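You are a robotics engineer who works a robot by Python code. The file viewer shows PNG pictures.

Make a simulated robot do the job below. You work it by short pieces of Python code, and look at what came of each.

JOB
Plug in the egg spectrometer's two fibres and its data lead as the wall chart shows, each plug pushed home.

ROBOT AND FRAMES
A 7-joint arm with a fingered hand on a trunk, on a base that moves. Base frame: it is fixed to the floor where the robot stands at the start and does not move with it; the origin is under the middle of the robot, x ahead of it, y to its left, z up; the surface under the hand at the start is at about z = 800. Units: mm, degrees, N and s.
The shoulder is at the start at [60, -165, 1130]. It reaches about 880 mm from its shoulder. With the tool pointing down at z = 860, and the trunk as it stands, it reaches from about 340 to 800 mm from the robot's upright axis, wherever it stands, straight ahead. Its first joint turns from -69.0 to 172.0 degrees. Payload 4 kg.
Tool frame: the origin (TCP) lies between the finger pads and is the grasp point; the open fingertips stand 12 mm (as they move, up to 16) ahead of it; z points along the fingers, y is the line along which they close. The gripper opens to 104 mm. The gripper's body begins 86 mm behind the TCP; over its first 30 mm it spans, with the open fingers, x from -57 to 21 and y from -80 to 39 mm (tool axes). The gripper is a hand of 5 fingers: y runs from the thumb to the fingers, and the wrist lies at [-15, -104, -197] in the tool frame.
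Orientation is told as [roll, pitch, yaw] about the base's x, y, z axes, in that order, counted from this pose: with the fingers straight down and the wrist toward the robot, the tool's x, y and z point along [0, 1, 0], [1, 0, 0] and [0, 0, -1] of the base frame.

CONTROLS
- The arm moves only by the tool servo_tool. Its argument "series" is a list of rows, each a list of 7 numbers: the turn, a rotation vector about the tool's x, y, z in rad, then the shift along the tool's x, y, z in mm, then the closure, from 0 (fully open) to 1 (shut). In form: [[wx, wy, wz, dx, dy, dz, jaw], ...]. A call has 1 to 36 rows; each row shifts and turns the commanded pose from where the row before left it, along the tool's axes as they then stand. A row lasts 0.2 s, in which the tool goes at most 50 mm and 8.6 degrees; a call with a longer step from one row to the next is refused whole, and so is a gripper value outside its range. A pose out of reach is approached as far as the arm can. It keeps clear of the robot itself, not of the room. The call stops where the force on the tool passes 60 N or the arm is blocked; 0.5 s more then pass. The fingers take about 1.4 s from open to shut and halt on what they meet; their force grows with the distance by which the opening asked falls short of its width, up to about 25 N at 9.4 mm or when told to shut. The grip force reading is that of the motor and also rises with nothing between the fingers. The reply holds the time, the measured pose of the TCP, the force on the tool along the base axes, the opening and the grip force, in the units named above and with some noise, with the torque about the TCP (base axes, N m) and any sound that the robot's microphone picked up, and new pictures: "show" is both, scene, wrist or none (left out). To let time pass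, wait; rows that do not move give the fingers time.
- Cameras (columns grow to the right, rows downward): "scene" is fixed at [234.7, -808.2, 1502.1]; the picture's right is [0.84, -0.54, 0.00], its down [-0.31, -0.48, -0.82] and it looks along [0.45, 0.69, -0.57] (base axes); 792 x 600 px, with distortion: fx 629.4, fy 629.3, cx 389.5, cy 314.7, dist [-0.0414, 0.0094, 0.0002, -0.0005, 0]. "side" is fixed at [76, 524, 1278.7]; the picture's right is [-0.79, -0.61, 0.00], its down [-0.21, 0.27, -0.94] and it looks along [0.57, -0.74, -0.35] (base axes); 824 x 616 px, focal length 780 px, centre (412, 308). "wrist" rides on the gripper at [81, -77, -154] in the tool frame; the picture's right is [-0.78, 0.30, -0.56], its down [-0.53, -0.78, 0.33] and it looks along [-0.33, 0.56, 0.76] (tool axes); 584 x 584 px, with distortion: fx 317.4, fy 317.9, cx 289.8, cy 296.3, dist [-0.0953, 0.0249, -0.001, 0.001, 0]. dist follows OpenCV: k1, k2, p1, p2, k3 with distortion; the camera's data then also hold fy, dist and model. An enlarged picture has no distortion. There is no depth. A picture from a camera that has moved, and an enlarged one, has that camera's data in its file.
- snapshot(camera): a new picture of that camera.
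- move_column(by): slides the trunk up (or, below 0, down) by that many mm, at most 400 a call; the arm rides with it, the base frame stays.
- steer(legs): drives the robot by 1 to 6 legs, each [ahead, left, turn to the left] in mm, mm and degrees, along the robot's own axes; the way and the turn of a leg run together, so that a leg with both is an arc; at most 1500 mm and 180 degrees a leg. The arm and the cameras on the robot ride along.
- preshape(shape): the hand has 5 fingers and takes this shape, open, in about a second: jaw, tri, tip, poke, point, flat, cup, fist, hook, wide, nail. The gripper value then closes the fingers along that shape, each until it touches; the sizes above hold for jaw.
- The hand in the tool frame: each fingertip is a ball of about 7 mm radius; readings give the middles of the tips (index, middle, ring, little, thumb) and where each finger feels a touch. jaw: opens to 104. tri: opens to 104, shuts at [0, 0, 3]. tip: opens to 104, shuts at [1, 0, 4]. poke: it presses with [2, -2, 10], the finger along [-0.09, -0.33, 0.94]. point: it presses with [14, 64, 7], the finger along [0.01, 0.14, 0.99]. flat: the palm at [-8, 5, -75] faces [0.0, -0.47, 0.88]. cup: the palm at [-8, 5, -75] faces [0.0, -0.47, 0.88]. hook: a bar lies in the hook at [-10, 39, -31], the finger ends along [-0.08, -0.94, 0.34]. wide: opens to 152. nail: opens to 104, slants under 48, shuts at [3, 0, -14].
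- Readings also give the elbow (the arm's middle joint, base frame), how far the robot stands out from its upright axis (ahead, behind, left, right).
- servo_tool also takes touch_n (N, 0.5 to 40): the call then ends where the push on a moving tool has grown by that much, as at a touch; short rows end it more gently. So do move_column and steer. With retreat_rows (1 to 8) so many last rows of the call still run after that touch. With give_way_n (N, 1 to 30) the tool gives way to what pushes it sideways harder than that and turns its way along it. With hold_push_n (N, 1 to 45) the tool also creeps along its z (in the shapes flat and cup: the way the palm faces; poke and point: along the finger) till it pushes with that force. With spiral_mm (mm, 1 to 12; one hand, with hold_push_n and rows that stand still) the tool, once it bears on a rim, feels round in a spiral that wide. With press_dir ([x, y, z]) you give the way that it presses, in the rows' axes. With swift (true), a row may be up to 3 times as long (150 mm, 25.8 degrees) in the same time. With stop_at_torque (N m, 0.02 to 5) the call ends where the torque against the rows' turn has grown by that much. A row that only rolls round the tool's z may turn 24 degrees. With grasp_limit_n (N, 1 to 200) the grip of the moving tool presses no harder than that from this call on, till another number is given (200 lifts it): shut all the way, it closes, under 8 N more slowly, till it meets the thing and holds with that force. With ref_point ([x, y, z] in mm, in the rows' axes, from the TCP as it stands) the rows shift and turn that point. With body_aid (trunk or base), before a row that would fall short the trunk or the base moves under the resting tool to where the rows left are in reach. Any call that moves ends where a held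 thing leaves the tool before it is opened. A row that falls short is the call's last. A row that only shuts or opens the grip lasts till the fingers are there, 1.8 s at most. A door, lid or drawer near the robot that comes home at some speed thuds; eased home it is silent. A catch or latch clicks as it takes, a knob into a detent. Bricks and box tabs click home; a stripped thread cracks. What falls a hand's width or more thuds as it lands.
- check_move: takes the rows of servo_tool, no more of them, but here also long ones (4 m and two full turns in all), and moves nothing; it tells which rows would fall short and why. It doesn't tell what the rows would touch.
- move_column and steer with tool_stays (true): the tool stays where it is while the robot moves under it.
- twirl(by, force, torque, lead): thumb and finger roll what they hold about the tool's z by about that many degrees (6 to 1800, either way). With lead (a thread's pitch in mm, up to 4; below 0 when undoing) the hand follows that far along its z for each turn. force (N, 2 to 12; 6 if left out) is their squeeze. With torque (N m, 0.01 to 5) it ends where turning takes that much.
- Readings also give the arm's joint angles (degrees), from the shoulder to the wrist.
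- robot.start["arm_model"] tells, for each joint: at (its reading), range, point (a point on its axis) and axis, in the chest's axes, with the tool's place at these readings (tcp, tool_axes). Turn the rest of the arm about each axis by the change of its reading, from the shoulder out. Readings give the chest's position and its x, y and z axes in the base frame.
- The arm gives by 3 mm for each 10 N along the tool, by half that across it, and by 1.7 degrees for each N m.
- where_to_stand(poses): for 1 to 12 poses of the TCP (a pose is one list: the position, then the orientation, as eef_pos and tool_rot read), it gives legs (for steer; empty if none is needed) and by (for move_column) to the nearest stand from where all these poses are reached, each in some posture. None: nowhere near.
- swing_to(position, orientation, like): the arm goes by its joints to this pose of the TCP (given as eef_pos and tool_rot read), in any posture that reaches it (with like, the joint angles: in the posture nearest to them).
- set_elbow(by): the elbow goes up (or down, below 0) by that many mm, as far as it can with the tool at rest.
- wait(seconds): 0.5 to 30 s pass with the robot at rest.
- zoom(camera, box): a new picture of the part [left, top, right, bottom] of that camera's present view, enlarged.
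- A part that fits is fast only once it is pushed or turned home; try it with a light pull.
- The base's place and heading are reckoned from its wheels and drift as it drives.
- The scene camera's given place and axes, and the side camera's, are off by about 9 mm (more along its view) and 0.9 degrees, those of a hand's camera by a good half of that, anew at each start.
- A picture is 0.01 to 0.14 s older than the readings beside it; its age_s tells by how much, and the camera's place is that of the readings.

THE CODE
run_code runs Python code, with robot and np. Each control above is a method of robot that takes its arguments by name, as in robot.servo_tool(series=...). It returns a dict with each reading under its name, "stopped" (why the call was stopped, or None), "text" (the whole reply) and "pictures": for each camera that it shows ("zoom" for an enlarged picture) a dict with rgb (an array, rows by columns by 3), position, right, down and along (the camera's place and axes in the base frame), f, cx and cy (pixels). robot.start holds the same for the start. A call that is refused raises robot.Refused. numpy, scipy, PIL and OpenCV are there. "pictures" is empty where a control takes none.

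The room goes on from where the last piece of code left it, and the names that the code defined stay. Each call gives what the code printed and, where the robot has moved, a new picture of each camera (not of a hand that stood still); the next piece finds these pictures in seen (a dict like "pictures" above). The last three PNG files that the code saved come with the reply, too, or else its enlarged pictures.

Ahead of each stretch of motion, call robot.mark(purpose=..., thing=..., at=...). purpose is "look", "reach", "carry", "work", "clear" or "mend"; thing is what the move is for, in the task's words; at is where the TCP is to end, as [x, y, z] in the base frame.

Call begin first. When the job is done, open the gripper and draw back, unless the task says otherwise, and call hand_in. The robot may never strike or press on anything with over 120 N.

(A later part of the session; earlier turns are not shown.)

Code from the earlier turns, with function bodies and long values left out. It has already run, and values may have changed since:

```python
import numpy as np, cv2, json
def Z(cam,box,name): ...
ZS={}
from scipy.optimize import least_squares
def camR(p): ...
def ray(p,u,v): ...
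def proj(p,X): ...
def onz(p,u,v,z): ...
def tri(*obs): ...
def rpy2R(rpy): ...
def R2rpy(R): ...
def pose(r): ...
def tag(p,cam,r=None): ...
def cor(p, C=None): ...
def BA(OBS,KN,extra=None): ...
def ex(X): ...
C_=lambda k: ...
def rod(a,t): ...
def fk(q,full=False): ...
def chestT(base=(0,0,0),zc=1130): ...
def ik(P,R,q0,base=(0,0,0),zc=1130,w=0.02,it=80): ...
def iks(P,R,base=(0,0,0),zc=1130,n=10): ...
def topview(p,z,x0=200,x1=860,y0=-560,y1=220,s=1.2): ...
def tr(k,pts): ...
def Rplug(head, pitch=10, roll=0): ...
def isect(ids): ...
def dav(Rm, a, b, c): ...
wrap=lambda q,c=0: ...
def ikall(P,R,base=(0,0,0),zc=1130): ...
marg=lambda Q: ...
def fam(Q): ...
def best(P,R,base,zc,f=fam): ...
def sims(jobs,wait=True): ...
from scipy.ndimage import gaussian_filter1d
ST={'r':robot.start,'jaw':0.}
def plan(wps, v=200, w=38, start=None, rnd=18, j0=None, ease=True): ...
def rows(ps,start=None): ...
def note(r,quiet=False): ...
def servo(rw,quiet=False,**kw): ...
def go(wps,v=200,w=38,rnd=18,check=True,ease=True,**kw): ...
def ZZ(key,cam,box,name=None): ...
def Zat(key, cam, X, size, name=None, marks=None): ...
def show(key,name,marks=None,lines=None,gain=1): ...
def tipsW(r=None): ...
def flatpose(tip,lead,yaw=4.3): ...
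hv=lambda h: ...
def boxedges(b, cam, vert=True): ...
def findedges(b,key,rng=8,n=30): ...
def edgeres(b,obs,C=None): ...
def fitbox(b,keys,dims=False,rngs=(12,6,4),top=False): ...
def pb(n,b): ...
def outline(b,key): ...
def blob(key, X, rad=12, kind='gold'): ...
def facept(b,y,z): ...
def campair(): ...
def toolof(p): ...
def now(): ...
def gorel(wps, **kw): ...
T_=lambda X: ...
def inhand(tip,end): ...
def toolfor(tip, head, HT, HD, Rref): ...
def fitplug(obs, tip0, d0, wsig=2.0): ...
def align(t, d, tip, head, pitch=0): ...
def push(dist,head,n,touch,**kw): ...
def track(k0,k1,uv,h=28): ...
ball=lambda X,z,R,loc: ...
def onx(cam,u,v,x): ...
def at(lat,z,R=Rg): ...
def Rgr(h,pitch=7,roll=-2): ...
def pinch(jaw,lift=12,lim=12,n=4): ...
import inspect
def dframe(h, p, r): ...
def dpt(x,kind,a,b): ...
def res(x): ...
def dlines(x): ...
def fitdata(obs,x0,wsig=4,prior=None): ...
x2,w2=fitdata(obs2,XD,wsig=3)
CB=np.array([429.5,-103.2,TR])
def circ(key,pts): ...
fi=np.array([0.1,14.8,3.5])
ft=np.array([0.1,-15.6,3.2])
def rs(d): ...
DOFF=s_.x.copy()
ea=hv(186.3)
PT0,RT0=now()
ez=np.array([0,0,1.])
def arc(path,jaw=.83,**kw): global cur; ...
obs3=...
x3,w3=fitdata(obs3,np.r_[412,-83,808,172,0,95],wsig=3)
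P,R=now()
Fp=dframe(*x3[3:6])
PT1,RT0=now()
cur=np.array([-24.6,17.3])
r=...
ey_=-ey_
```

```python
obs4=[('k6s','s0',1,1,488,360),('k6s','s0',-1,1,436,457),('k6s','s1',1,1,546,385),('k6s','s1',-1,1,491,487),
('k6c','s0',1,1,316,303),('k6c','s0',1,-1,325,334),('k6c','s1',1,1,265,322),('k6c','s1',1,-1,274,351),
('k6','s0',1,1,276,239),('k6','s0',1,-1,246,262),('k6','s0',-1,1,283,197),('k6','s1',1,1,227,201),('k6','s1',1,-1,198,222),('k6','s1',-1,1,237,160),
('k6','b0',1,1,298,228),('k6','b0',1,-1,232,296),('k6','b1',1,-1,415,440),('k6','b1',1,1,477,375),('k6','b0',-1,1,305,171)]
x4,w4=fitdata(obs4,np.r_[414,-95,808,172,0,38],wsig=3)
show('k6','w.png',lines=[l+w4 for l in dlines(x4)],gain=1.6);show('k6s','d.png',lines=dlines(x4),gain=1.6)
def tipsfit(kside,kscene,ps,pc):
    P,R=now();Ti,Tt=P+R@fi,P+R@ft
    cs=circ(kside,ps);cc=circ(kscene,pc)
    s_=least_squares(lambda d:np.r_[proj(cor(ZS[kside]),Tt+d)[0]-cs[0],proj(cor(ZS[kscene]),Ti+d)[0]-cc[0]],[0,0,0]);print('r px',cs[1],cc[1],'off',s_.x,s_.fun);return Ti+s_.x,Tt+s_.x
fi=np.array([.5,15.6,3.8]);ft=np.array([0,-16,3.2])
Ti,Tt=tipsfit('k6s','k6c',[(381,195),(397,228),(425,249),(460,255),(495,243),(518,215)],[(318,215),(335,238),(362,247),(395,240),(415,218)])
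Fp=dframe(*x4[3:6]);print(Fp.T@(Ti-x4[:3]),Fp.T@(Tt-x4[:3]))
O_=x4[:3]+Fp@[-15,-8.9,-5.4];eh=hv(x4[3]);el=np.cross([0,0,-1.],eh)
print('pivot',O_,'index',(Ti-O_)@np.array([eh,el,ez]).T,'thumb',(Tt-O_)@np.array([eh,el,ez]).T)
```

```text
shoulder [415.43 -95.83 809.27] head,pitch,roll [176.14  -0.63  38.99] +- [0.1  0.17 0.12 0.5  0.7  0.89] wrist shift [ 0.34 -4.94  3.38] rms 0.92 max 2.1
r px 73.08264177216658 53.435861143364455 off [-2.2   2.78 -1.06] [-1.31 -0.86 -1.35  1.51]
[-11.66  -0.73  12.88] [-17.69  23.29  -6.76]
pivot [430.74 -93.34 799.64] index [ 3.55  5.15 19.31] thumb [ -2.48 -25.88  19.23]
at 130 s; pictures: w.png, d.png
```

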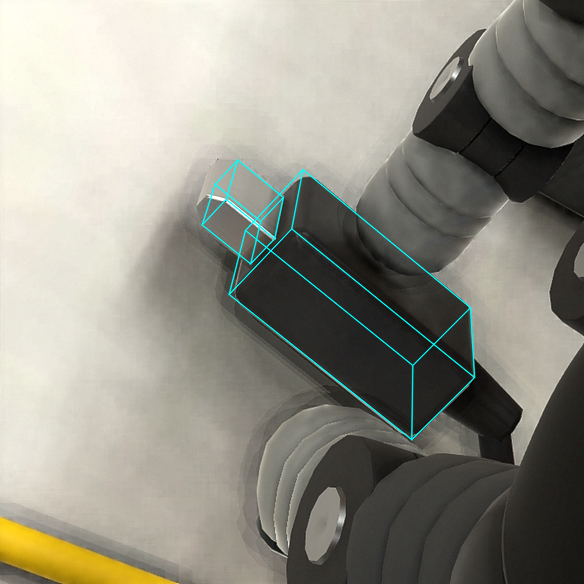

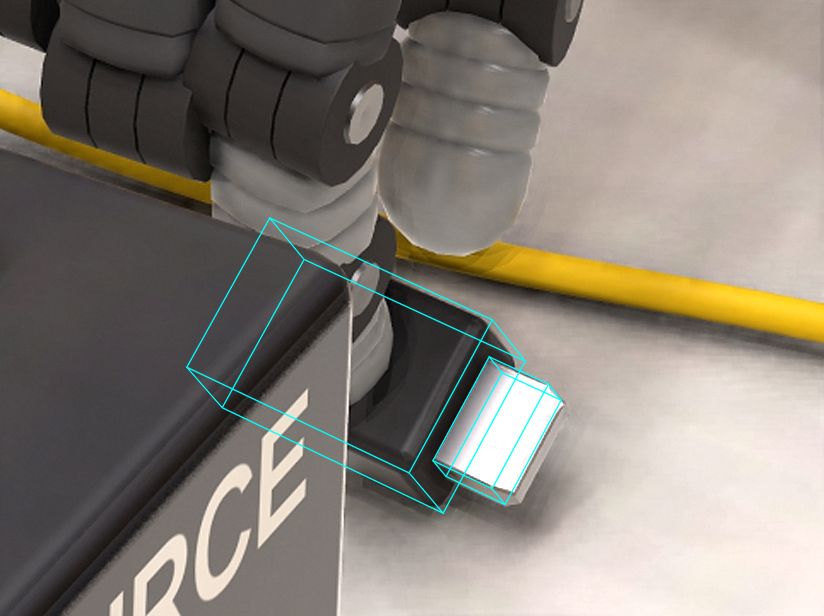

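```python
import time
# 2D model: y toward the index, z up; phi = tipping toward the thumb. All in mm, N, s; many parameter sets at once.
Wp,Tp=18.,11.
def sample(n,seed=0):
    g=np.random.default_rng(seed);U=lambda a,b:g.uniform(a,b,n)
    p=dict(n=n,mg=U(.08,.2),mut=U(.2,.7),muf=U(.8,1.6),mun=U(.1,.8),r=U(6.5,7.2),nd=U(8.3,9.3),na=np.radians(U(0,18)),kf=U(1.,2.),
           ey=g.normal(0,.5,(2,n)),ez=g.normal(0,.4,(2,n)),kl=U(0,.004),cr=U(.005,.06))
    p['t90']=p['mg']*9*U(1.1,3.5);p['t0']=p['mg']*U(-4,2)
    return p
def simulate(p,st,path,dt=2.5e-4,rec=None):
    # path: list of (time, index centre (y,z), thumb centre (y,z), hand roll deg with index low +), arrays allowed
    n=p['n'];m=p['mg']/9810*4;I=m*(Wp**2+Tp**2)/12
    y,z,f=[np.array(st[k],float)*np.ones(n) for k in 'yzf'];vy=np.zeros(n);vz=vy.copy();w=vy.copy();y0=y.copy()
    br=st.get('br',np.zeros((10,n))).copy()
    ts=np.array([q[0] for q in path]);A=np.array([[np.broadcast_to(v,n) for v in (q[1][0],q[1][1],q[2][0],q[2][1],q[3])] for q in path],float)
    cu=np.array([-9,-9,9,9.])[:,None];cn=np.array([-5.5,5.5,-5.5,5.5])[:,None];sg=np.array([1,-1.])[:,None];out=[]
    for i in range(int((ts[-1]-ts[0])/dt)):
        t=ts[0]+i*dt;k=min(np.searchsorted(ts,t,'right')-1,len(ts)-2);V=(A[k+1]-A[k])/(ts[k+1]-ts[k]);X=A[k]+V*(t-ts[k])
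        s,c=np.sin(f),np.cos(f)
        ry=-s*cu+c*cn;rz=c*cu+s*cn
        pen=-(z+rz);N=np.maximum(0,8*pen-.004*(vz+w*ry))*(pen>0);vt=vy-w*rz
        br[:4]=np.clip(br[:4]+vt*dt,-p['mut']*N/6,p['mut']*N/6);Ft=np.clip(-6*br[:4]-.002*vt,-p['mut']*N,p['mut']*N)
        Fy=Ft.sum(0)-p['kl']*(y-y0)-.002*vy;Fz=N.sum(0)-p['mg']-.002*vz;M=(ry*N-rz*Ft).sum(0)-(p['t0']+(p['t90']-p['t0'])*f/1.571)-p['cr']*w
        by=X[[0,2]]+p['ey'];bz=X[[1,3]]+p['ez'];bvy=V[[0,2]];bvz=V[[1,3]];ro=np.radians(X[4]);wb=-np.radians(V[4])
        an=sg*p['na']-ro;Ns=[]
        for j,(oy,oz,rad,mu,kk) in enumerate(((0,0,p['r'],p['muf'],p['kf']),((p['nd']-.6)*np.sin(an),-(p['nd']-.6)*np.cos(an),.6,p['mun'],2.5))):
            dy=by+oy-y;dz=bz+oz-z;a=-s*dy+c*dz;b=c*dy+s*dz
            ca=np.clip(a,-8.5,8.5);cb=np.clip(b,-5,5);da=a-ca;db=b-cb;d=np.hypot(da,db);ins=d<1e-6
            top=(8.5-abs(a))<(5-abs(b));da=np.where(ins,np.sign(a)*top,da/(d+1e-12));db=np.where(ins,np.sign(b)*~top,db/(d+1e-12));d=np.where(ins,-np.minimum(8.5-abs(a),5-abs(b)),d)
            pen=rad+.5-d;ny=-s*da+c*db;nz=c*da+s*db
            qy=dy-ny*(d-.5);qz=dz-nz*(d-.5)
            ly=qy+y-by;lz=qz+z-bz
            uy=vy-w*qz-(bvy-wb*lz);uz=vz+w*qy-(bvz+wb*ly);vn=uy*ny+uz*nz;vt=-uy*nz+uz*ny
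            N=np.maximum(0,kk*pen+.002*vn)*(pen>0);sl=slice(4+2*j,6+2*j)
            br[sl]=np.clip(br[sl]+vt*dt,-mu*N/kk,mu*N/kk);Ft=np.clip(-kk*br[sl]-.001*vt,-mu*N,mu*N)
            gy=-N*ny-Ft*nz;gz=-N*nz+Ft*ny;Fy=Fy+gy.sum(0);Fz=Fz+gz.sum(0);M=M+(qy*gz-qz*gy).sum(0);Ns.append(N)
        vy+=Fy/m*dt;vz+=Fz/m*dt;w+=M/I*dt;y+=vy*dt;z+=vz*dt;f+=w*dt
        if rec and i%int(rec/dt)==0: out.append((t,y.copy(),z.copy(),np.degrees(f)))
    s,c=np.sin(f),np.cos(f)
    return dict(y=y,z=z,f=f,br=br,piv=y+9*s-5.5*c,Npad=Ns[0],Nnail=Ns[1],rec=out)
def lvl(path,dt=.2,sep=31.3,t0=0): return [(t0+i*dt,(a,b),(a-sep,b),0) for i,(a,b) in enumerate(path)]
PA=sample(1500)
t=time.time()
sw=[(24.6,17.3),(22.5,15.5),(19.8,14.3),(17.7,15),(15.7,16.3),(13.7,17.4),(11.7,18.2),(9.6,18.8),(7.6,19.2),(5.7,19.4),(3.8,19.5),(1.9,19.5),(.3,19.4),(-1,19.3),(-1,19.3)]
o=simulate(PA,dict(y=5.5,z=9,f=0),lvl([(a+1,b-.5) for a,b in sw],.12));print(time.time()-t)
fd=np.degrees(o['f']);print(np.histogram(fd,bins=range(-5,100,10))[0])
ok=(abs(fd-51)<8);print(ok.sum(),np.percentile(o['piv'][ok],[10,50,90]))
for k in ('mut','muf','mun'): print(k,np.percentile(PA[k][ok],[10,50,90]))
print(np.percentile((PA['t90']/PA['mg']/9)[ok],[10,50,90]),np.percentile((PA['t0']/PA['mg'])[ok],[10,50,90]))
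```

```text
13.380857706069946
[ 18 116  71  50 109 150 173 379 359  75]
234 [-5.81 -4.36 -2.85]
mut [0.24 0.35 0.51]
muf [0.87 1.16 1.55]
mun [0.18 0.47 0.73]
[1.41 2.3  3.18] [-3.53 -1.87  0.39]
at 130 s; pictures: none, as the robot has not moved
```

```python
def sub(p,idx):
    q={k:(v[...,idx] if isinstance(v,np.ndarray) else v) for k,v in p.items()};q['n']=len(np.arange(p['n'])[idx]);return q
PA=sample(5000,1)
o=simulate(PA,dict(y=5.5,z=9,f=0),lvl([(a+1,b-.5) for a,b in sw],.1),dt=3.3e-4)
fd=np.degrees(o['f']);ok=np.where((abs(fd-51)<6)&(abs(o['piv']+4.8)<2.5))[0]
PB=sub(PA,ok);SB={k:o[k][...,ok] for k in ('y','z','f','br','piv')}
PM=dict(PB);PM['t0']=-PB['t0'];PM['t90']=PB['t90']-2*PB['t0']
sw1=[(21.1,9.2),(20.3,10.8),(18,11.9),(16.2,13.2),(14.5,14.4),(12.8,15.4),(11.1,16.2),(9.4,16.8),(7.8,17.3),(6.1,17.6),(4.5,17.8),(3,17.9),(1.5,17.8),(0,17.6),(0,17.6)]
om=simulate(PM,dict(y=5.5,z=9,f=0),lvl([(a,b-.5) for a,b in sw1],.1),dt=3.3e-4)
print(len(ok),np.histogram(np.degrees(om['f']),bins=range(-5,100,10))[0])
k2=np.where(np.degrees(om['f'])<15)[0];PC=sub(PB,k2);SC={k:v[...,k2] for k,v in SB.items()}
for k in ('mut','muf','mun','r','nd'): print(k,np.percentile(PC[k],[10,50,90]))
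print(len(k2),np.percentile(PC['t90']/PC['mg']/9,[10,50,90]),np.percentile(PC['t0']/PC['mg'],[10,50,90]),np.percentile(SC['piv'],[10,50,90]))
import os;print(os.cpu_count())
```

```text
494 [114 152  73  36  36  37  19   8  17   2]
mut [0.22 0.31 0.43]
muf [0.85 1.15 1.49]
mun [0.16 0.43 0.74]
r [6.57 6.82 7.11]
nd [8.43 8.89 9.21]
266 [1.55 2.33 3.19] [-3.62 -2.55 -0.95] [-5.68 -4.52 -3.19]
2
at 130 s; pictures: none, as the robot has not moved
```

```python
def evalp(cands,P_,S_,seg=.28,seed=0,e=(.5,.4),dt=3.3e-4,rec=None,keepI=False):
    # cands: (C,K,4) thumb y, thumb z, roll, sep
    C,K,_=cands.shape;S=P_['n'];idx=np.tile(np.arange(S),C);p=sub(P_,idx);g=np.random.default_rng(seed)
    E=[np.tile(g.normal(0,x,S)+g.normal(0,x*.7,(2,S)),C) for x in e]
    if keepI: E[0][0]=p['ey'][0];E[1][0]=p['ez'][0]
    p['ey'],p['ez']=E
    st={k:(v[...,idx] if isinstance(v,np.ndarray) else v) for k,v in S_.items()}
    path=[]
    for k in range(K):
        ty,tz,ro,se=[np.repeat(cands[:,k,j],S) for j in range(4)];a=np.radians(ro)
        path.append((k*seg,(ty+se*np.cos(a),tz-se*np.sin(a)),(ty,tz),ro))
    path.append((path[-1][0]+.08,)+path[-1][1:])
    o=simulate(p,st,path,dt=dt,rec=rec);fd=np.degrees(o['f']);my=(path[-1][1][0]+path[-1][2][0])/2
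    good=(fd>76)&(fd<104)&(abs(o['y']-my)<2.5)&(o['Nnail'].max(0)<2)&(o['Npad'].min(0)>.3)&(o['z']<8)
    sc=good+.25*np.clip(fd,0,90)/90*np.exp(-abs(o['y']-my)/5)
    return good.reshape(C,S).mean(1),sc.reshape(C,S).mean(1),o
def IT(I,T):
    d=np.array(I,float)-T;return [T[0],T[1],np.degrees(np.arctan2(-d[1],d[0])),np.hypot(*d)]
S0=dict(SC);S0['y']=SC['y']+4.5   # pivot near 0, index at (4.5,18.8)
I0=(4.5,18.8);T0=(-26.8,18.8)
c1=[IT(I0,T0),IT((4,18),(-24,28)),IT((4,18),(-12,27.5)),IT((4,18),(-11,24.5)),IT((4.5,18.5),(-16,21)),IT((5,17.5),(-22.5,15)),IT((5.5,14.5),(-23.8,14.5)),IT((6.3,9.3),(-24.3,9.3)),IT((5,9.3),(-23,9.3))]
c2=[IT(I0,T0),IT((0,18),(-28,14)),IT((-4,17.5),(-27,12)),IT((-3,17.8),(-23,14)),IT((0,21),(-23,14.5)),IT((6,18),(-23,14.8)),IT((5.5,14.5),(-23.5,14.5)),IT((6.3,9.3),(-24.3,9.3)),IT((5,9.3),(-23,9.3))]
c3=[IT(I0,T0),IT((0,18),(-31,18)),IT((-5,17.5),(-36,17.5)),IT((-1,17.5),(-32,17.5)),IT((3,16.5),(-28,16.5)),IT((5,15),(-26,15)),IT((6,13),(-25,13)),IT((6.3,9.3),(-24.3,9.3)),IT((5,9.3),(-23,9.3))]
g_,s_,o=evalp(np.array([c1,c2,c3]),PC,S0,rec=.28,keepI=True);print(g_,s_)
for t,y,z,f in o['rec']: print('%.2f'%t,[np.percentile(f.reshape(3,-1)[i],[10,50,90]).round() for i in range(3)])
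def TR_(T,ro,se): return [T[0],T[1],ro,se]
U0=dict(y=5.5,z=9,f=0.)
l1=[TR_((4,27),24,31),TR_((4,23.5),24,31),TR_((-3,24.3),24,31),TR_((-10,23.3),25,31),TR_((-14.5,22),24,30.5),TR_((-18,20),20,30.5),TR_((-22,16),12,30.5),TR_((-24.3,9.3),0,30.5),TR_((-23,9.3),0,28)]
l2=[[a+1.5,b,c,d] for a,b,c,d in l1];l3=[[a+3,b,c,d] for a,b,c,d in l1]
g_,s_,o=evalp(np.array([l1,l2,l3]),PC,U0,rec=.28);print(g_,s_)
for t,y,z,f in o['rec']: print('%.2f'%t,[np.percentile(f.reshape(3,-1)[i],[10,50,90]).round() for i in range(3)])
```

```text
[0.03 0.   0.  ] [0.05 0.   0.  ]
0.00 [array([47., 50., 55.]), array([47., 50., 55.]), array([47., 50., 55.])]
0.28 [array([17., 30., 63.]), array([61., 66., 71.]), array([46., 68., 75.])]
0.56 [array([11., 20., 71.]), array([77., 83., 88.]), array([42., 89., 90.])]
0.84 [array([ 6., 15., 66.]), array([73., 79., 85.]), array([ 7., 73., 78.])]
1.12 [array([17., 28., 77.]), array([47., 54., 63.]), array([ 0., 53., 58.])]
1.40 [array([23., 51., 83.]), array([25., 34., 43.]), array([ 0.,  2., 48.])]
1.68 [array([ 0., 10., 74.]), array([-0.,  4., 31.]), array([-0.,  0., 39.])]
1.96 [array([ 0.,  0., 61.]), array([0., 0., 0.]), array([-0.,  0.,  0.])]
2.24 [array([ 0.,  0., 12.]), array([0., 0., 0.]), array([-0.,  0.,  0.])]
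[0.36 0.62 0.74] [0.45 0.77 0.91]
0.00 [array([0., 0., 0.]), array([0., 0., 0.]), array([0., 0., 0.])]
0.28 [array([-0.,  0.,  1.]), array([-0.,  1.,  1.]), array([0., 0., 1.])]
0.56 [array([20., 21., 23.]), array([20., 21., 23.]), array([19., 20., 21.])]
0.84 [array([33., 42., 45.]), array([40., 41., 46.]), array([39., 40., 41.])]
1.12 [array([ 0., 33., 57.]), array([ 2., 54., 63.]), array([43., 57., 74.])]
1.40 [array([ 0.,  6., 65.]), array([ 0., 65., 71.]), array([ 0., 72., 79.])]
1.68 [array([ 0.,  2., 79.]), array([ 0., 78., 84.]), array([ 0., 84., 90.])]
1.96 [array([ 0.,  0., 90.]), array([ 0., 90., 90.]), array([ 0., 90., 90.])]
2.24 [array([ 0.,  0., 90.]), array([ 0., 90., 90.]), array([ 0., 90., 90.])]
at 130 s; pictures: none, as the robot has not moved
```

```python
def fix(c,romax=25):
    c=c.copy();c[...,2]=np.clip(c[...,2],-15,romax);c[...,3]=np.clip(c[...,3],14.5,40)
    a=np.radians(c[...,2]);c[...,1]=np.maximum(c[...,1],9.3+np.maximum(0,c[...,3]*np.sin(a)+.4*np.minimum(1,a/.3)));return c
def cem(mu,sd,P_,S_,it=5,C=40,S=40,tie=None,seed=0,**kw):
    g=np.random.default_rng(seed)
    for i in range(it):
        d=g.normal(0,1,(C,)+mu.shape);d=.6*d+.8*gaussian_filter1d(g.normal(0,1,(C,)+mu.shape),1.2,axis=1)*1.6
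        if tie is not None: d[:,:,3]=d[:,:1,3]
        c=mu+d*sd;c[0]=mu;c=fix(c);idx=g.choice(P_['n'],S,replace=False)
        g_,s_,o=evalp(c,sub(P_,idx),{k:(v[...,idx] if isinstance(v,np.ndarray) else v) for k,v in S_.items()},seed=int(g.integers(1e6)),**kw)
        s_=s_-.02*np.maximum(0,np.abs(np.diff(c[...,0],axis=1)).sum(1)-40)/10
        el=np.argsort(-s_)[:8];print(i,'mean path %.2f best %.2f elite %.2f avg %.2f'%(g_[0],g_.max(),g_[el].mean(),g_.mean()))
        mu=c[el].mean(0);sd=np.where(sd>0,.7*sd+.3*np.maximum(c[el].std(0),.2*sd),0)
    return mu,sd
muL=np.array(l3,float);sdL=np.tile([1.2,.6,1.5,.7],(9,1));sdL[0,1]=0;sdL[-2:,1:3]=0
t=time.time();muL,sdL=cem(muL,sdL,PC,U0,it=6,tie=True,e=(.7,.45));print(time.time()-t);print(muL.round(1))
```

```text
0 mean path 0.57 best 0.95 elite 0.79 avg 0.52
1 mean path 0.95 best 1.00 elite 0.96 avg 0.83
2 mean path 0.90 best 1.00 elite 0.97 avg 0.81
3 mean path 1.00 best 1.00 elite 1.00 avg 0.97
4 mean path 1.00 best 1.00 elite 1.00 avg 0.97
5 mean path 0.97 best 1.00 elite 0.99 avg 0.96
113.26911950111389
[[  7.8  27.   23.1  29.1]
 [  8.5  22.9  24.1  29.1]
 [  1.3  23.9  23.7  29.1]
 [ -5.5  23.   24.7  29.1]
 [-11.   21.9  24.4  28.6]
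 [-14.6  20.1  21.1  28.6]
 [-18.9  16.7  13.3  28.6]
 [-22.    9.3   0.   28.6]
 [-19.9   9.3   0.   26.1]]
at 130 s; pictures: none, as the robot has not moved
```

```python
PW=sample(120,5);PW['t0']=PW['mg']*np.random.default_rng(3).uniform(-4,4,120)
cs=[]
offs=[(0,0),(-2,0),(-1,0),(1,0),(2,0),(3,0),(0,-1),(0,1),(0,1.7)]
for dy,dz in offs:
    c=muL.copy();c[:,0]+=dy;c[1:7,1]+=dz;cs.append(c)
g_,s_,o=evalp(np.array(cs),PW,U0,seg=.45,e=(.4,.3),rec=.45)
print(dict(zip(offs,g_.round(2))))
for t,y,z,f in o['rec']: print('%.2f'%t,np.percentile(f[:120],[5,50,95]).round(),np.percentile(y[:120],[5,50,95]).round(1))
fd=np.degrees(o['f'][:120]);print([(round(PW['mut'][i],2),round(PW['muf'][i],2),round(PW['mun'][i],2),round(fd[i])) for i in range(120) if fd[i]<76])
g_,s_,o=evalp(np.array(cs),sub(PC,np.arange(120)),U0,seg=.45,e=(.4,.3));print(dict(zip(offs,g_.round(2))))
```

```text
{(0, 0): np.float64(1.0), (-2, 0): np.float64(0.98), (-1, 0): np.float64(1.0), (1, 0): np.float64(0.95), (2, 0): np.float64(0.86), (3, 0): np.float64(0.81), (0, -1): np.float64(1.0), (0, 1): np.float64(0.93), (0, 1.7): np.float64(0.68)}
0.00 [-0. -0.  0.] [5.5 5.5 5.5]
0.45 [-1. -1. -0.] [5.6 5.6 5.7]
0.90 [17. 18. 19.] [2.1 2.3 2.5]
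1.35 [37. 38. 38.] [-1.2 -1.  -0.8]
1.80 [53. 62. 83.] [-4.7 -3.5 -1.1]
2.25 [67. 78. 90.] [-5.6 -4.2 -3.3]
2.70 [83. 90. 91.] [-7.6 -6.7 -5.8]
3.15 [90. 90. 90.] [-7.9 -7.1 -6.2]
3.60 [89. 90. 90.] [-7.7 -6.9 -6. ]
[]
{(0, 0): np.float64(1.0), (-2, 0): np.float64(0.95), (-1, 0): np.float64(0.98), (1, 0): np.float64(0.99), (2, 0): np.float64(0.92), (3, 0): np.float64(0.92), (0, -1): np.float64(1.0), (0, 1): np.float64(0.87), (0, 1.7): np.float64(0.56)}
at 130 s; pictures: none, as the robot has not moved
```

```python
def FT(j): return np.array([0,-(104*(1-j)+13.7)/2,3.2])
def thumbpath(wps,Tnow,el,eh,head,pitch=2,n=None,dry=False,**kw):
    # wps: (y,z,roll,jaw,a) of the thumb pad; Tnow: its present (y,z,a); one row for each
    P,R=now();j=ST['jaw'];T=P+R@FT(j);ps=[]
    for y_,z_,ro,j,a_ in wps:
        Rk=Rgr(head,pitch,-1+ro);ps.append((T+(y_-Tnow[0])*el+(z_-Tnow[1])*ez+(a_-Tnow[2])*eh-Rk@FT(j),Rk,j))
    rw=rows(ps,start=(P,R))
    return rw if dry else servo(rw,**kw)
def dense(W_,ns):
    W_=np.array(W_,float);o=[]
    for i,n in enumerate(ns): o+=[W_[i]+(W_[i+1]-W_[i])*(k+1)/n for k in range(n)]
    return np.array(o)
wp=dense([(-25.9,18.9,0,.83,-17.7),(-19,23.5,9,.84,-17.5),(-11,27,20,.865,-17),(-3,29.3,24,.865,-16.5),(7.5,28.5,24,.865,-16.5)],[3,3,2,3])
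rw=thumbpath(wp,(-25.9,18.9,-17.7),el,eh,186,dry=True);print(robot.check_move(series=rw)['text'])
robot.mark(purpose='reach',thing='data lead plug (thumb on its top, to roll it flat)',at=[430.,-72.,826.])
r=servo(rw);print(r['fingertips'])
Zat('k7','wrist',CB+[-6,16,12],120,'w.png')
Zat('k7s','side',CB+[-4,16,14],80,'d.png')
Zat('k7c','scene',CB+[-2,22,14],70,'s.png')
```

```text
every row is in reach
fingertips at the last pose, as now bent (base frame): [[431.0, -61.0, 815.0], [442.0, -58.0, 869.0], [458.0, -56.0, 877.0], [469.0, -53.0, 884.0], [435.0, -91.0, 829.0]]
t 132.1 stop: None pos [431.5, -74.2, 823.6] rot [2.1, 23.2, 96.1] F [0.3, 0.9, 0.0] open 15.1 grip 0.1 q [83.2, 24.4, -115.9, 74.6, -75.1, 53.0, 128.5] zc 1249.8
    joints allow a turn about the tool's z of: [20.0, -80.0]
[[0.0, 13.8, 3.6], [-8.9, -4.0, -47.2], [-24.2, -6.3, -55.0], [-36.4, -8.4, -61.2], [-0.3, -14.0, 3.6]]
at 132 s; pictures: scene, wrist, side, w.png, d.png, s.png
```

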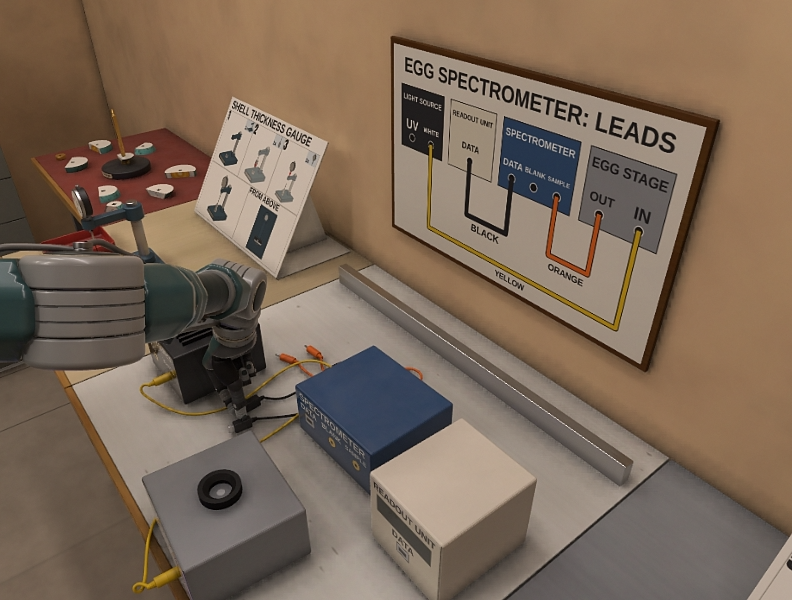

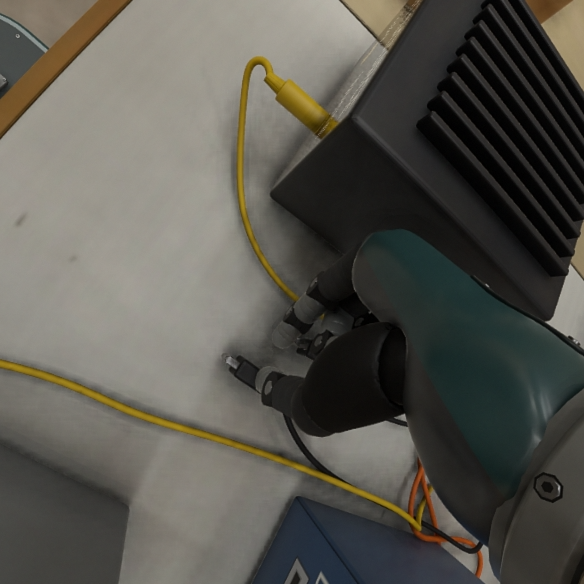

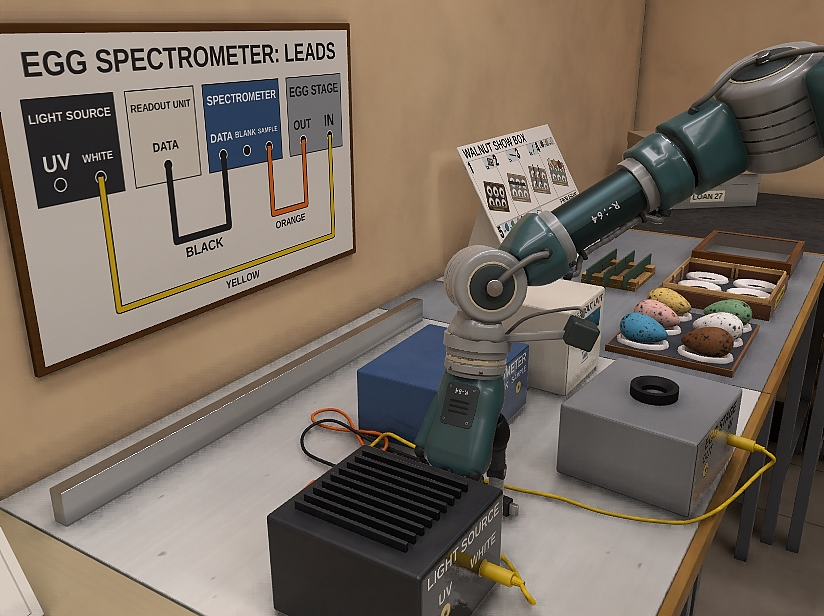

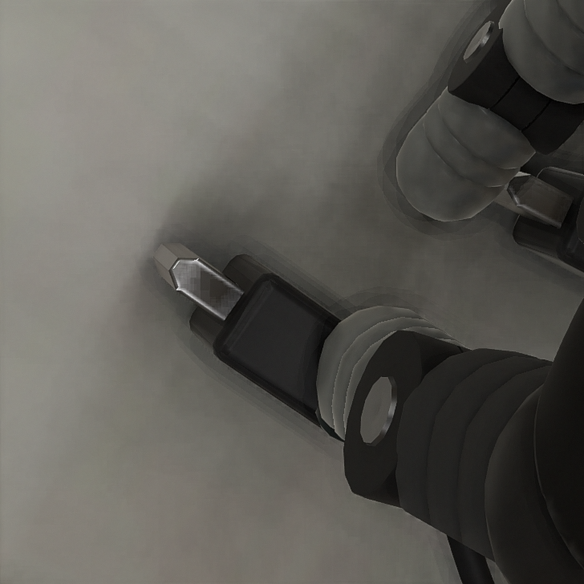

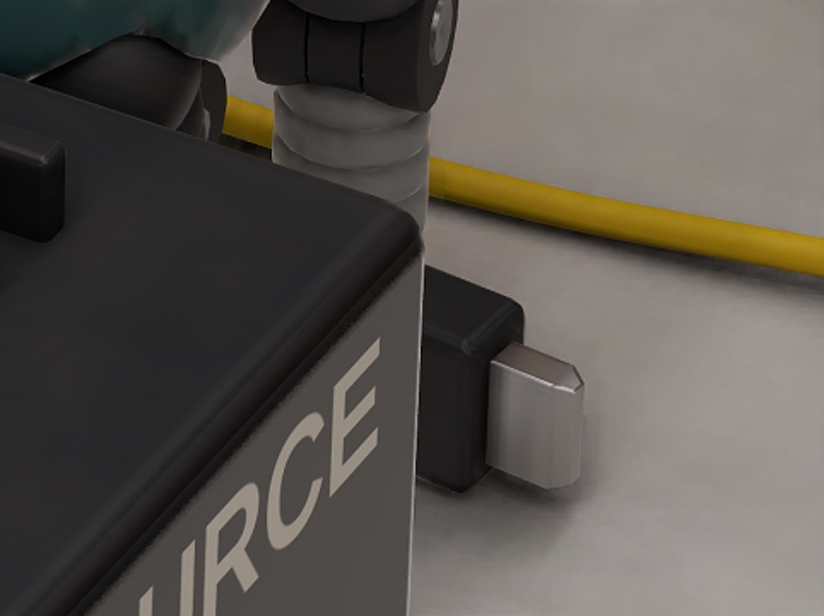

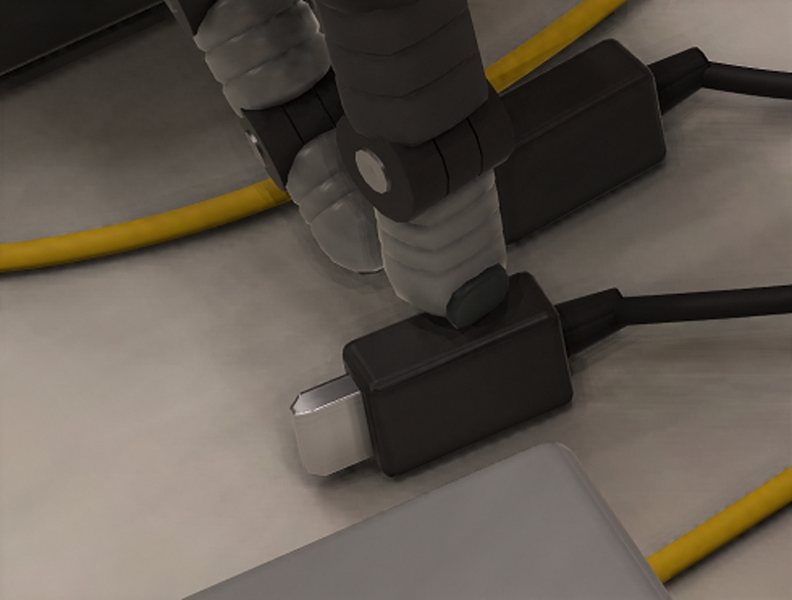

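```python
obs5=[('k7s','s0',1,1,491,361),('k7s','s0',1,-1,514,341),('k7s','s0',-1,1,487,464),('k7s','s1',1,1,552,386),('k7s','s1',1,-1,574,366),('k7s','s1',-1,1,547,489),
('k7c','s0',1,1,350,374),('k7c','s0',1,-1,360,391),('k7c','s0',-1,-1,373,456),('k7c','s1',1,1,300,394),('k7c','s1',1,-1,310,413),('k7c','s1',-1,-1,322,476),
('k7','s0',1,-1,224,321),('k7','s0',1,1,243,292),('k7','s1',1,-1,176,290),('k7','s1',1,1,195,259),
('k7','b0',1,1,268,269),('k7','b0',1,-1,214,350),('k7c','b0',1,1,340,344),('k7c','b0',-1,-1,386,481),('k7c','b1',-1,-1,576,401),('k7c','b1',1,1,528,267)]
x5,w5=fitdata(obs5,np.r_[415,-88,808,176,0,90],wsig=3)
F5=dframe(*x5[3:6]);eh=hv(x5[3]);el=np.cross([0,0,-1.],eh);O5=x5[:3]+F5@[0,-8.9,-5.4];Mx=np.array([eh,el,ez])
P,R=now();Tt=P+R@FT(.865);Ti=P+R@(FT(.865)*[1,-1,1]+[0,0,.4])
print('thumb by readings',Mx@(Tt+[-1.7,2.4,-1.1]-O5),'index',Mx@(Ti+[-1.7,2.4,-1.1]-O5))
cc=circ('k7c',[(384,265),(388,283),(401,300),(420,313),(445,319),(506,258)]);cw=circ('k7',[(317,385),(320,355),(335,325),(355,310),(380,306)]);print(cc,cw)
def rs(X): return np.r_[(proj(cor(ZS['k7c']),X)[0]-cc[0])/3,(proj(cor(ZS['k7']),X+w5)[0]-cw[0])/4,(proj(cor(ZS['k7s']),X)[0][0]-352)/5]
s_=least_squares(rs,Tt);print('thumb by pictures',Mx@(s_.x-O5),s_.fun,s_.x-Tt)
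ci=circ('k7',[(397,165),(399,190),(415,213),(440,222),(465,219),(485,207)]);ci2=circ('k7c',[(312,235),(322,255),(342,268),(365,273)])
s2=least_squares(lambda X:np.r_[(proj(cor(ZS['k7c']),X)[0]-ci2[0])/5,(proj(cor(ZS['k7']),X+w5)[0]-ci[0])/3],Ti);print('index by pictures',Mx@(s2.x-O5),s2.fun,s2.x-Ti,ci,ci2)
print('B1 tip',Mx@(onz(cor(ZS['k7']),510,182,813.5+w5[2])-w5-O5))
show('k7','w.png',marks=[s_.x+w5,s2.x+w5],lines=[l+w5 for l in dlines(x5)],gain=1.6);show('k7c','s.png',marks=[s_.x,s2.x],lines=dlines(x5),gain=1.6)
```

```text
shoulder [416.38 -89.38 807.98] head,pitch,roll [180.21   0.17  89.86] +- [0.07 0.11 0.09 0.71 0.53 1.03] wrist shift [ 0.91 -4.01  2.2 ] rms 0.67 max 1.5
thumb by readings [-16.25   9.71  27.05] index [-13.64  34.88  15.68]
(array([444.6 , 257.22]), np.float64(61.42537805024318)) (array([382.38, 371.27]), np.float64(65.98696703837965))
thumb by pictures [-16.33   8.97  27.04] [-0.59  0.1  -0.32  0.49 -0.83] [-1.62  1.66 -1.11]
index by pictures [-13.1   34.31  15.79] [ 0.08 -0.07 -0.05 -0.03] [-2.24  1.82 -0.99] (array([446.89, 172.3 ]), np.float64(50.83480133359128)) (array([362.24, 220.24]), np.float64(52.56076083691824))
B1 tip [-21.81  38.5   14.44]
at 132 s; pictures: w.png, s.png
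```

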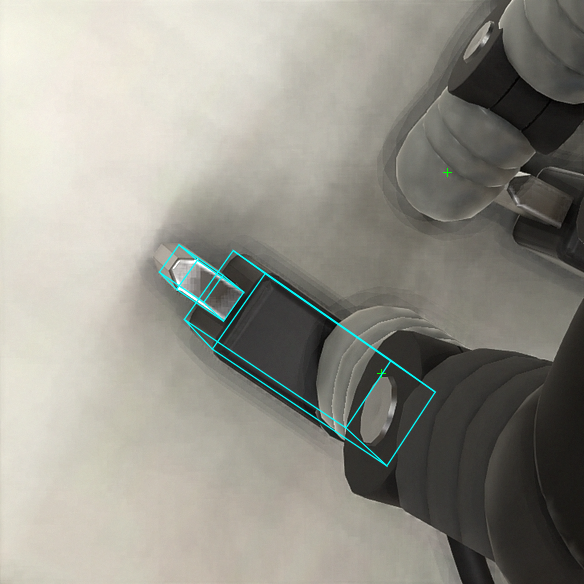

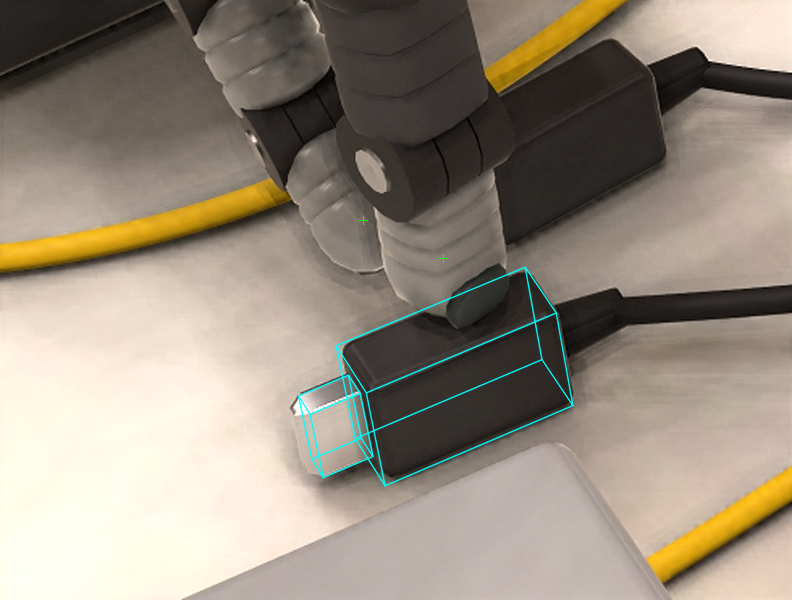

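```python
Lp=np.array([(9.2,26.5,24,.865,-16.3),(8,22.6,24,.865,-16.3),(.8,23.5,24,.865,-16.3),(-6,22.7,24.5,.865,-16.3),(-11.5,21.6,24.3,.865,-16.3),(-15.1,19.6,21,.865,-16.3),(-19.4,15.7,13.3,.865,-16.3),(-22.5,8.2,0,.865,-16.3)])
robot.mark(purpose='work',thing='data lead plug (roll it flat)',at=[432.,-101.,813.])
wpA=dense(Lp[:2],[3]);wpB=dense(Lp[1:],[3,3,3,2,3,5])
rwall=thumbpath(np.r_[wpA,wpB],(9.2,26.5,-16.3),el,eh,186,dry=True)
r=servo(rwall[:3]+[[0,0,0,0,0,0,.865]]*2);print(r['fingertips'][0],r['fingertips'][4])
Fm=r.get('mean force',r['ft_force'])
if 1.5<Fm[2]<7 and r['touch'][4] is not None:
    r=servo(rwall[3:]);print(r['fingertips'][0],r['fingertips'][4])
Zat('k8','wrist',now()[0]+now()[1]@[6,0,6],110,'w.png')
Zat('k8s','side',CB+[-4,2,8],80,'d.png')
Zat('k8c','scene',CB+[-2,2,10],70,'s.png')
```

```text
t 133.6 stop: None pos [433.2, -73.4, 821.4] rot [1.7, 22.9, 95.9] F [-0.3, 0.8, 3.8] open 13.6 grip 0.0 q [82.8, 24.7, -115.7, 74.5, -75.1, 52.4, 128.0] zc 1249.3
    mean force: [-0.41, 0.57, 2.76] | touch: [-, -, -, -, [-3.6, -16.0, 11.5]] | joints allow a turn about the tool's z of: [20.0, -80.0]
[0.0, 13.8, 3.6] [-0.4, -14.5, 2.6]
t 137.8 stop: None pos [433.2, -106.4, 811.9] rot [1.8, -1.1, 96.2] F [0.8, -0.7, 2.0] open 14.6 grip 0.1 q [70.0, 36.5, -99.3, 67.8, -54.8, 54.5, 95.9] zc 1250.7
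    touch: [-, -, -, -, [3.3, -18.9, 12.0]] | joints allow a turn about the tool's z of: [40.0, -310.0]
[0.0, 13.8, 3.6] [-1.4, -15.2, 3.0]
at 138 s; pictures: scene, wrist, side, w.png, d.png, s.png
```

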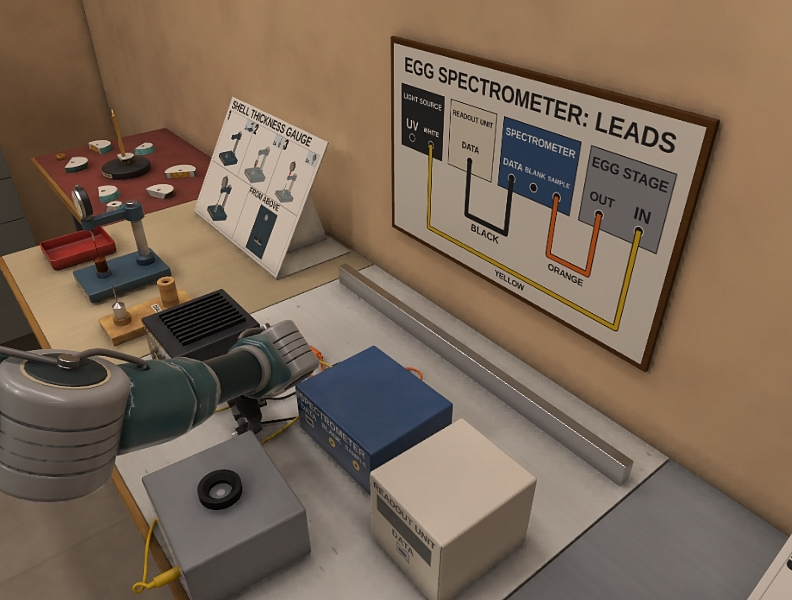

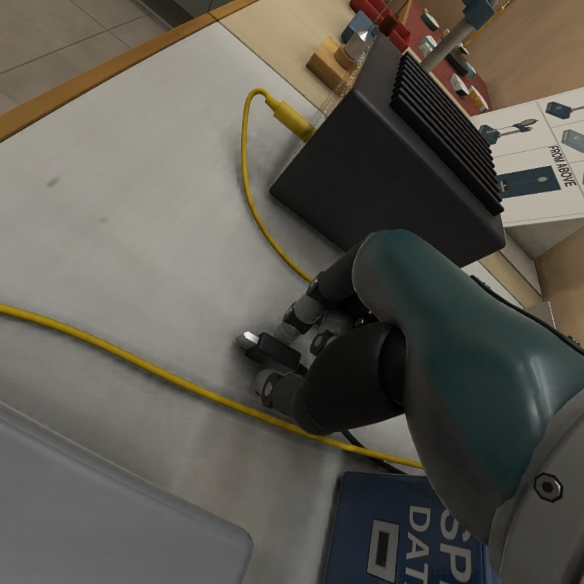

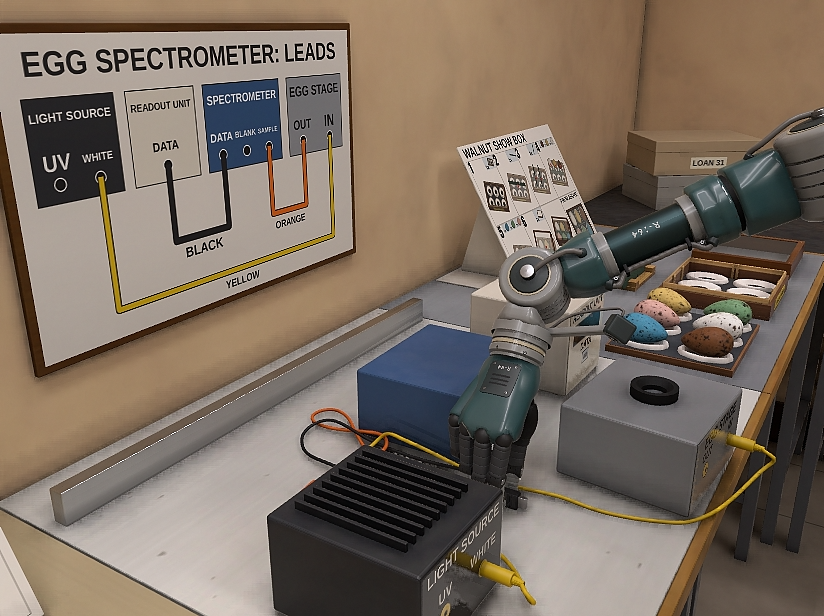

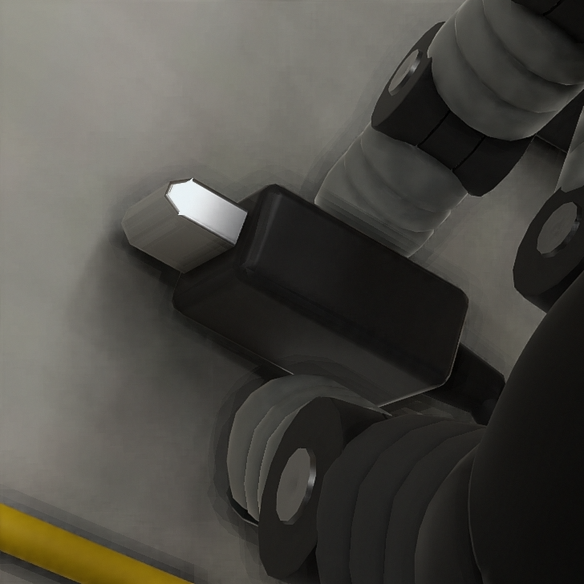

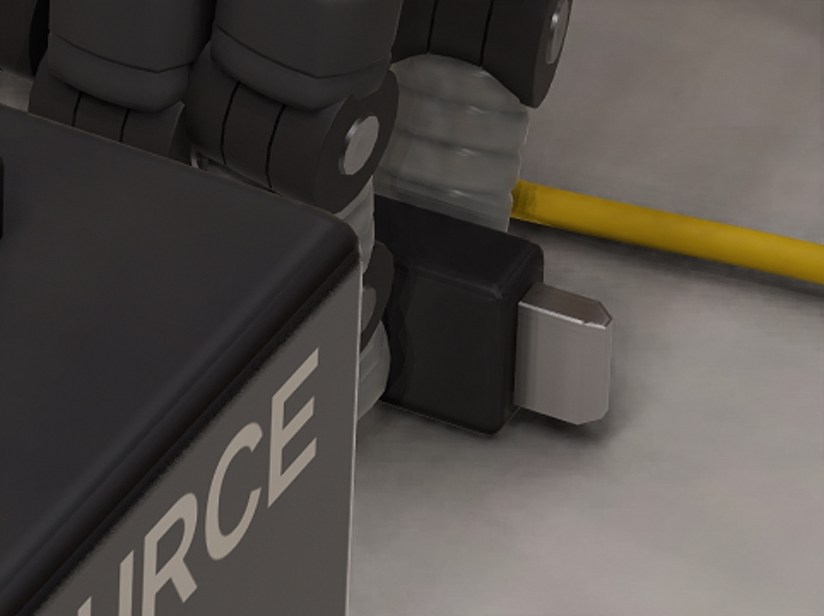

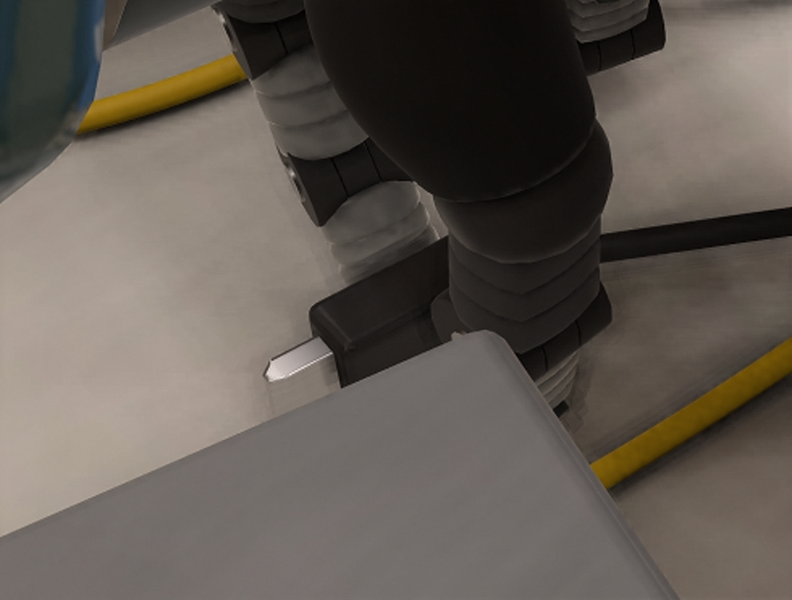

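```python
src=inspect.getsource(simulate).replace("bz=X[[1,3]]+p['ez'];","bz=np.maximum(X[[1,3]]+p['ez'],p['nd']-.1);")
exec(src)
def sample(n,seed=0):
    g=np.random.default_rng(seed);U=lambda a,b:g.uniform(a,b,n)
    p=dict(n=n,mg=U(.06,.2),mut=U(.15,.55),muf=U(.5,1.5),r=U(5.8,7.),nd=U(8.5,9.4),na=np.radians(U(6,18)),kf=U(1.,2.),
           ey=g.normal(0,.5,(2,n)),ez=g.normal(0,.4,(2,n)),kl=U(0,.004),cr=U(.005,.06))
    p['mun']=np.where(U(0,1)<.6,U(.03,.2),U(.2,.6))
    p['t90']=p['mg']*9*U(1.1,4);p['t0']=p['mg']*U(-4.5,2)
    return p
PA=sample(6000,2);t=time.time()
o=simulate(PA,dict(y=5.5,z=9,f=0),lvl([(a+.7,b-.3) for a,b in sw],.1),dt=3.3e-4)
fd=np.degrees(o['f']);ok=np.where((abs(fd-51)<7)&(abs(o['piv']+4.8)<2.8))[0];PB=sub(PA,ok)
PM=dict(PB);PM['t0']=-PB['t0'];PM['t90']=PB['t90']-2*PB['t0']
om=simulate(PM,dict(y=5.5,z=9,f=0),lvl([(a,b-.5) for a,b in sw1],.1),dt=3.3e-4)
PC=sub(PB,np.where(np.degrees(om['f'])<15)[0]);print(PC['n'],time.time()-t)
act=np.array([[a,b,c,28.] for a,b,c,_,_ in Lp]+[[-22.5,8.2,0,27.]]);act[1:,1]+=.6
g_,s_,o=evalp(act[None],PC,U0,seg=.4,e=(.7,.7),rec=.4);fail=np.degrees(o['f'])<30;print(g_,fail.mean())
for k in ('mut','muf','mun','r','nd','na'): print(k,np.percentile(PC[k][~fail],[10,50,90]),np.percentile(PC[k][fail],[10,50,90]))
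for t,y,z,f in o['rec']: print('%.2f'%t,np.percentile(f[fail],[10,50,90]).round(),np.percentile(f[~fail],[10,50,90]).round())
```

```text
611 28.864343643188477
[0.73] 0.2569558101472995
mut [0.18 0.29 0.44] [0.19 0.27 0.39]
muf [0.61 0.96 1.38] [0.55 0.87 1.34]
mun [0.05 0.16 0.49] [0.05 0.14 0.37]
r [6.   6.49 6.88] [5.86 6.14 6.59]
nd [8.68 9.04 9.34] [8.62 9.04 9.33]
na [0.12 0.19 0.28] [0.12 0.18 0.27]
0.00 [0. 0. 0.] [0. 0. 0.]
0.40 [1. 1. 2.] [1. 2. 3.]
0.80 [ 0. 20. 22.] [10. 21. 23.]
1.20 [ 0. 37. 42.] [29. 41. 50.]
1.60 [ 0.  1. 43.] [47. 68. 79.]
2.00 [ 0.  0. 15.] [58. 77. 86.]
2.40 [0. 0. 6.] [77. 90. 91.]
2.80 [0. 0. 0.] [90. 90. 90.]
3.20 [0. 0. 0.] [90. 90. 90.]
at 138 s; pictures: none, as the robot has not moved
```

```python
idx=np.r_[np.where(fail)[0],np.where(~fail)[0][:80]];PD=sub(PC,idx);print(PD['n'])
mu2=np.array([[9,27,27,26],[9,21.8,27,26],[2,22.5,27,26],[-4.5,22,26,26.5],[-9.5,21,24,27],[-13.5,19,20,27.5],[-18,15.5,13,28],[-21,9.3,0,28],[-19.5,9.3,0,25.5]],float)
sd2=np.tile([1.3,.7,2,1.2],(9,1));sd2[0,1]=0;sd2[-2:,1:3]=0
_fix=fix
def fix(c): return _fix(c,30)
t=time.time();mu2,sd2=cem(mu2,sd2,PD,U0,it=6,C=40,S=50,e=(.8,.7),tie=True);print(time.time()-t);print(mu2.round(1))
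```

```text
237
0 mean path 0.98 best 1.00 elite 0.99 avg 0.88
1 mean path 0.98 best 1.00 elite 0.98 avg 0.94
2 mean path 0.96 best 0.98 elite 0.96 avg 0.92
3 mean path 0.98 best 1.00 elite 0.98 avg 0.95
4 mean path 0.98 best 1.00 elite 0.99 avg 0.94
5 mean path 1.00 best 1.00 elite 0.99 avg 0.96
101.56878185272217
[[  8.3  27.   29.4  25.2]
 [  9.   21.9  27.8  25.2]
 [  1.6  22.   26.4  25.2]
 [ -3.1  21.5  26.   25.7]
 [ -8.2  21.   25.3  26.2]
 [-12.2  19.4  20.6  26.7]
 [-17.   16.2  12.7  27.2]
 [-21.    9.3   0.   27.2]
 [-19.3   9.3   0.   24.7]]
at 138 s; pictures: none, as the robot has not moved
```

```python
s2_=src.replace("bz=np.maximum(X[[1,3]]+p['ez'],p['nd']-.1);","bz=X[[1,3]]+p['ez']+sz;by=by+sy;hy=0;hz=8*np.maximum(0,p['nd']-bz);")
s2_=s2_.replace("out=[]\n","out=[];sy=np.zeros((2,n));sz=sy.copy();fmax=sy.copy()\n").replace("p['muf'],p['kf'])","p['muf'],6.)").replace("p['mun'],2.5)","p['mun'],8.)")
s2_=s2_.replace("Ns.append(N)\n","Ns.append(N);hy=hy-gy;hz=hz-gz\n        sy=sy+(hy-sg*np.minimum(p['ky']*sy*sg,p['lim']))/.012*dt;sz=sz+(hz-p['kf']*1.3*sz)/.012*dt;fmax=np.maximum(fmax,hz)\n")
s2_=s2_.replace("rec=out)","rec=out,fmax=fmax,sy=sy)").replace("def simulate","def simulate")
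exec(s2_)
g=np.random.default_rng(0)
for p in (PC,PD): p['ky']=g.uniform(2.5,6,p['n']);p['lim']=np.where(g.uniform(0,1,p['n'])<.6,5.,25.)
def const(c,se):
    c=c.copy();c[:-1,3]=se;c[-1,3]=se-1.5;return fix(c)
cs=np.array([act,mu2,const(mu2,26),const(mu2,27),const(mu2,28)])
g_,s_,o=evalp(cs,PD,U0,seg=.35,e=(.8,.7),rec=.35);print(g_,np.percentile(o['fmax'][1].reshape(5,-1),[50,90],axis=1))
for t,y,z,f in o['rec']: print('%.2f'%t,[np.percentile(f.reshape(5,-1)[i],[10,50,90]).round() for i in range(5)])
```

```text
[0.37 0.58 0.45 0.53 0.62] [[ 3.99  6.4   6.44  6.21  5.68]
 [10.05 10.4  10.4  11.4  11.54]]
0.00 [array([0., 0., 0.]), array([0., 0., 0.]), array([0., 0., 0.]), array([0., 0., 0.]), array([0., 0., 0.])]
0.35 [array([1., 2., 3.]), array([-1., -0.,  1.]), array([-1., -0.,  1.]), array([-1., -0.,  1.]), array([-1., -0.,  1.])]
0.70 [array([ 1., 16., 23.]), array([ 7., 16., 20.]), array([ 7., 16., 20.]), array([ 7., 16., 20.]), array([ 7., 16., 20.])]
1.05 [array([ 0., 36., 43.]), array([11., 29., 33.]), array([11., 29., 33.]), array([ 9., 29., 34.]), array([10., 29., 34.])]
1.40 [array([ 0., 49., 67.]), array([14., 44., 55.]), array([14., 44., 55.]), array([12., 44., 55.]), array([15., 43., 54.])]
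1.75 [array([ 0., 53., 77.]), array([25., 58., 68.]), array([25., 58., 67.]), array([22., 59., 69.]), array([18., 61., 72.])]
2.10 [array([ 0., 55., 90.]), array([42., 68., 80.]), array([42., 70., 80.]), array([37., 71., 83.]), array([30., 73., 88.])]
2.45 [array([ 0., 62., 90.]), array([62., 86., 90.]), array([67., 80., 90.]), array([65., 86., 90.]), array([62., 88., 90.])]
2.80 [array([ 0., 64., 90.]), array([63., 87., 90.]), array([66., 79., 89.]), array([64., 86., 90.]), array([61., 88., 90.])]
at 138 s; pictures: none, as the robot has not moved
```

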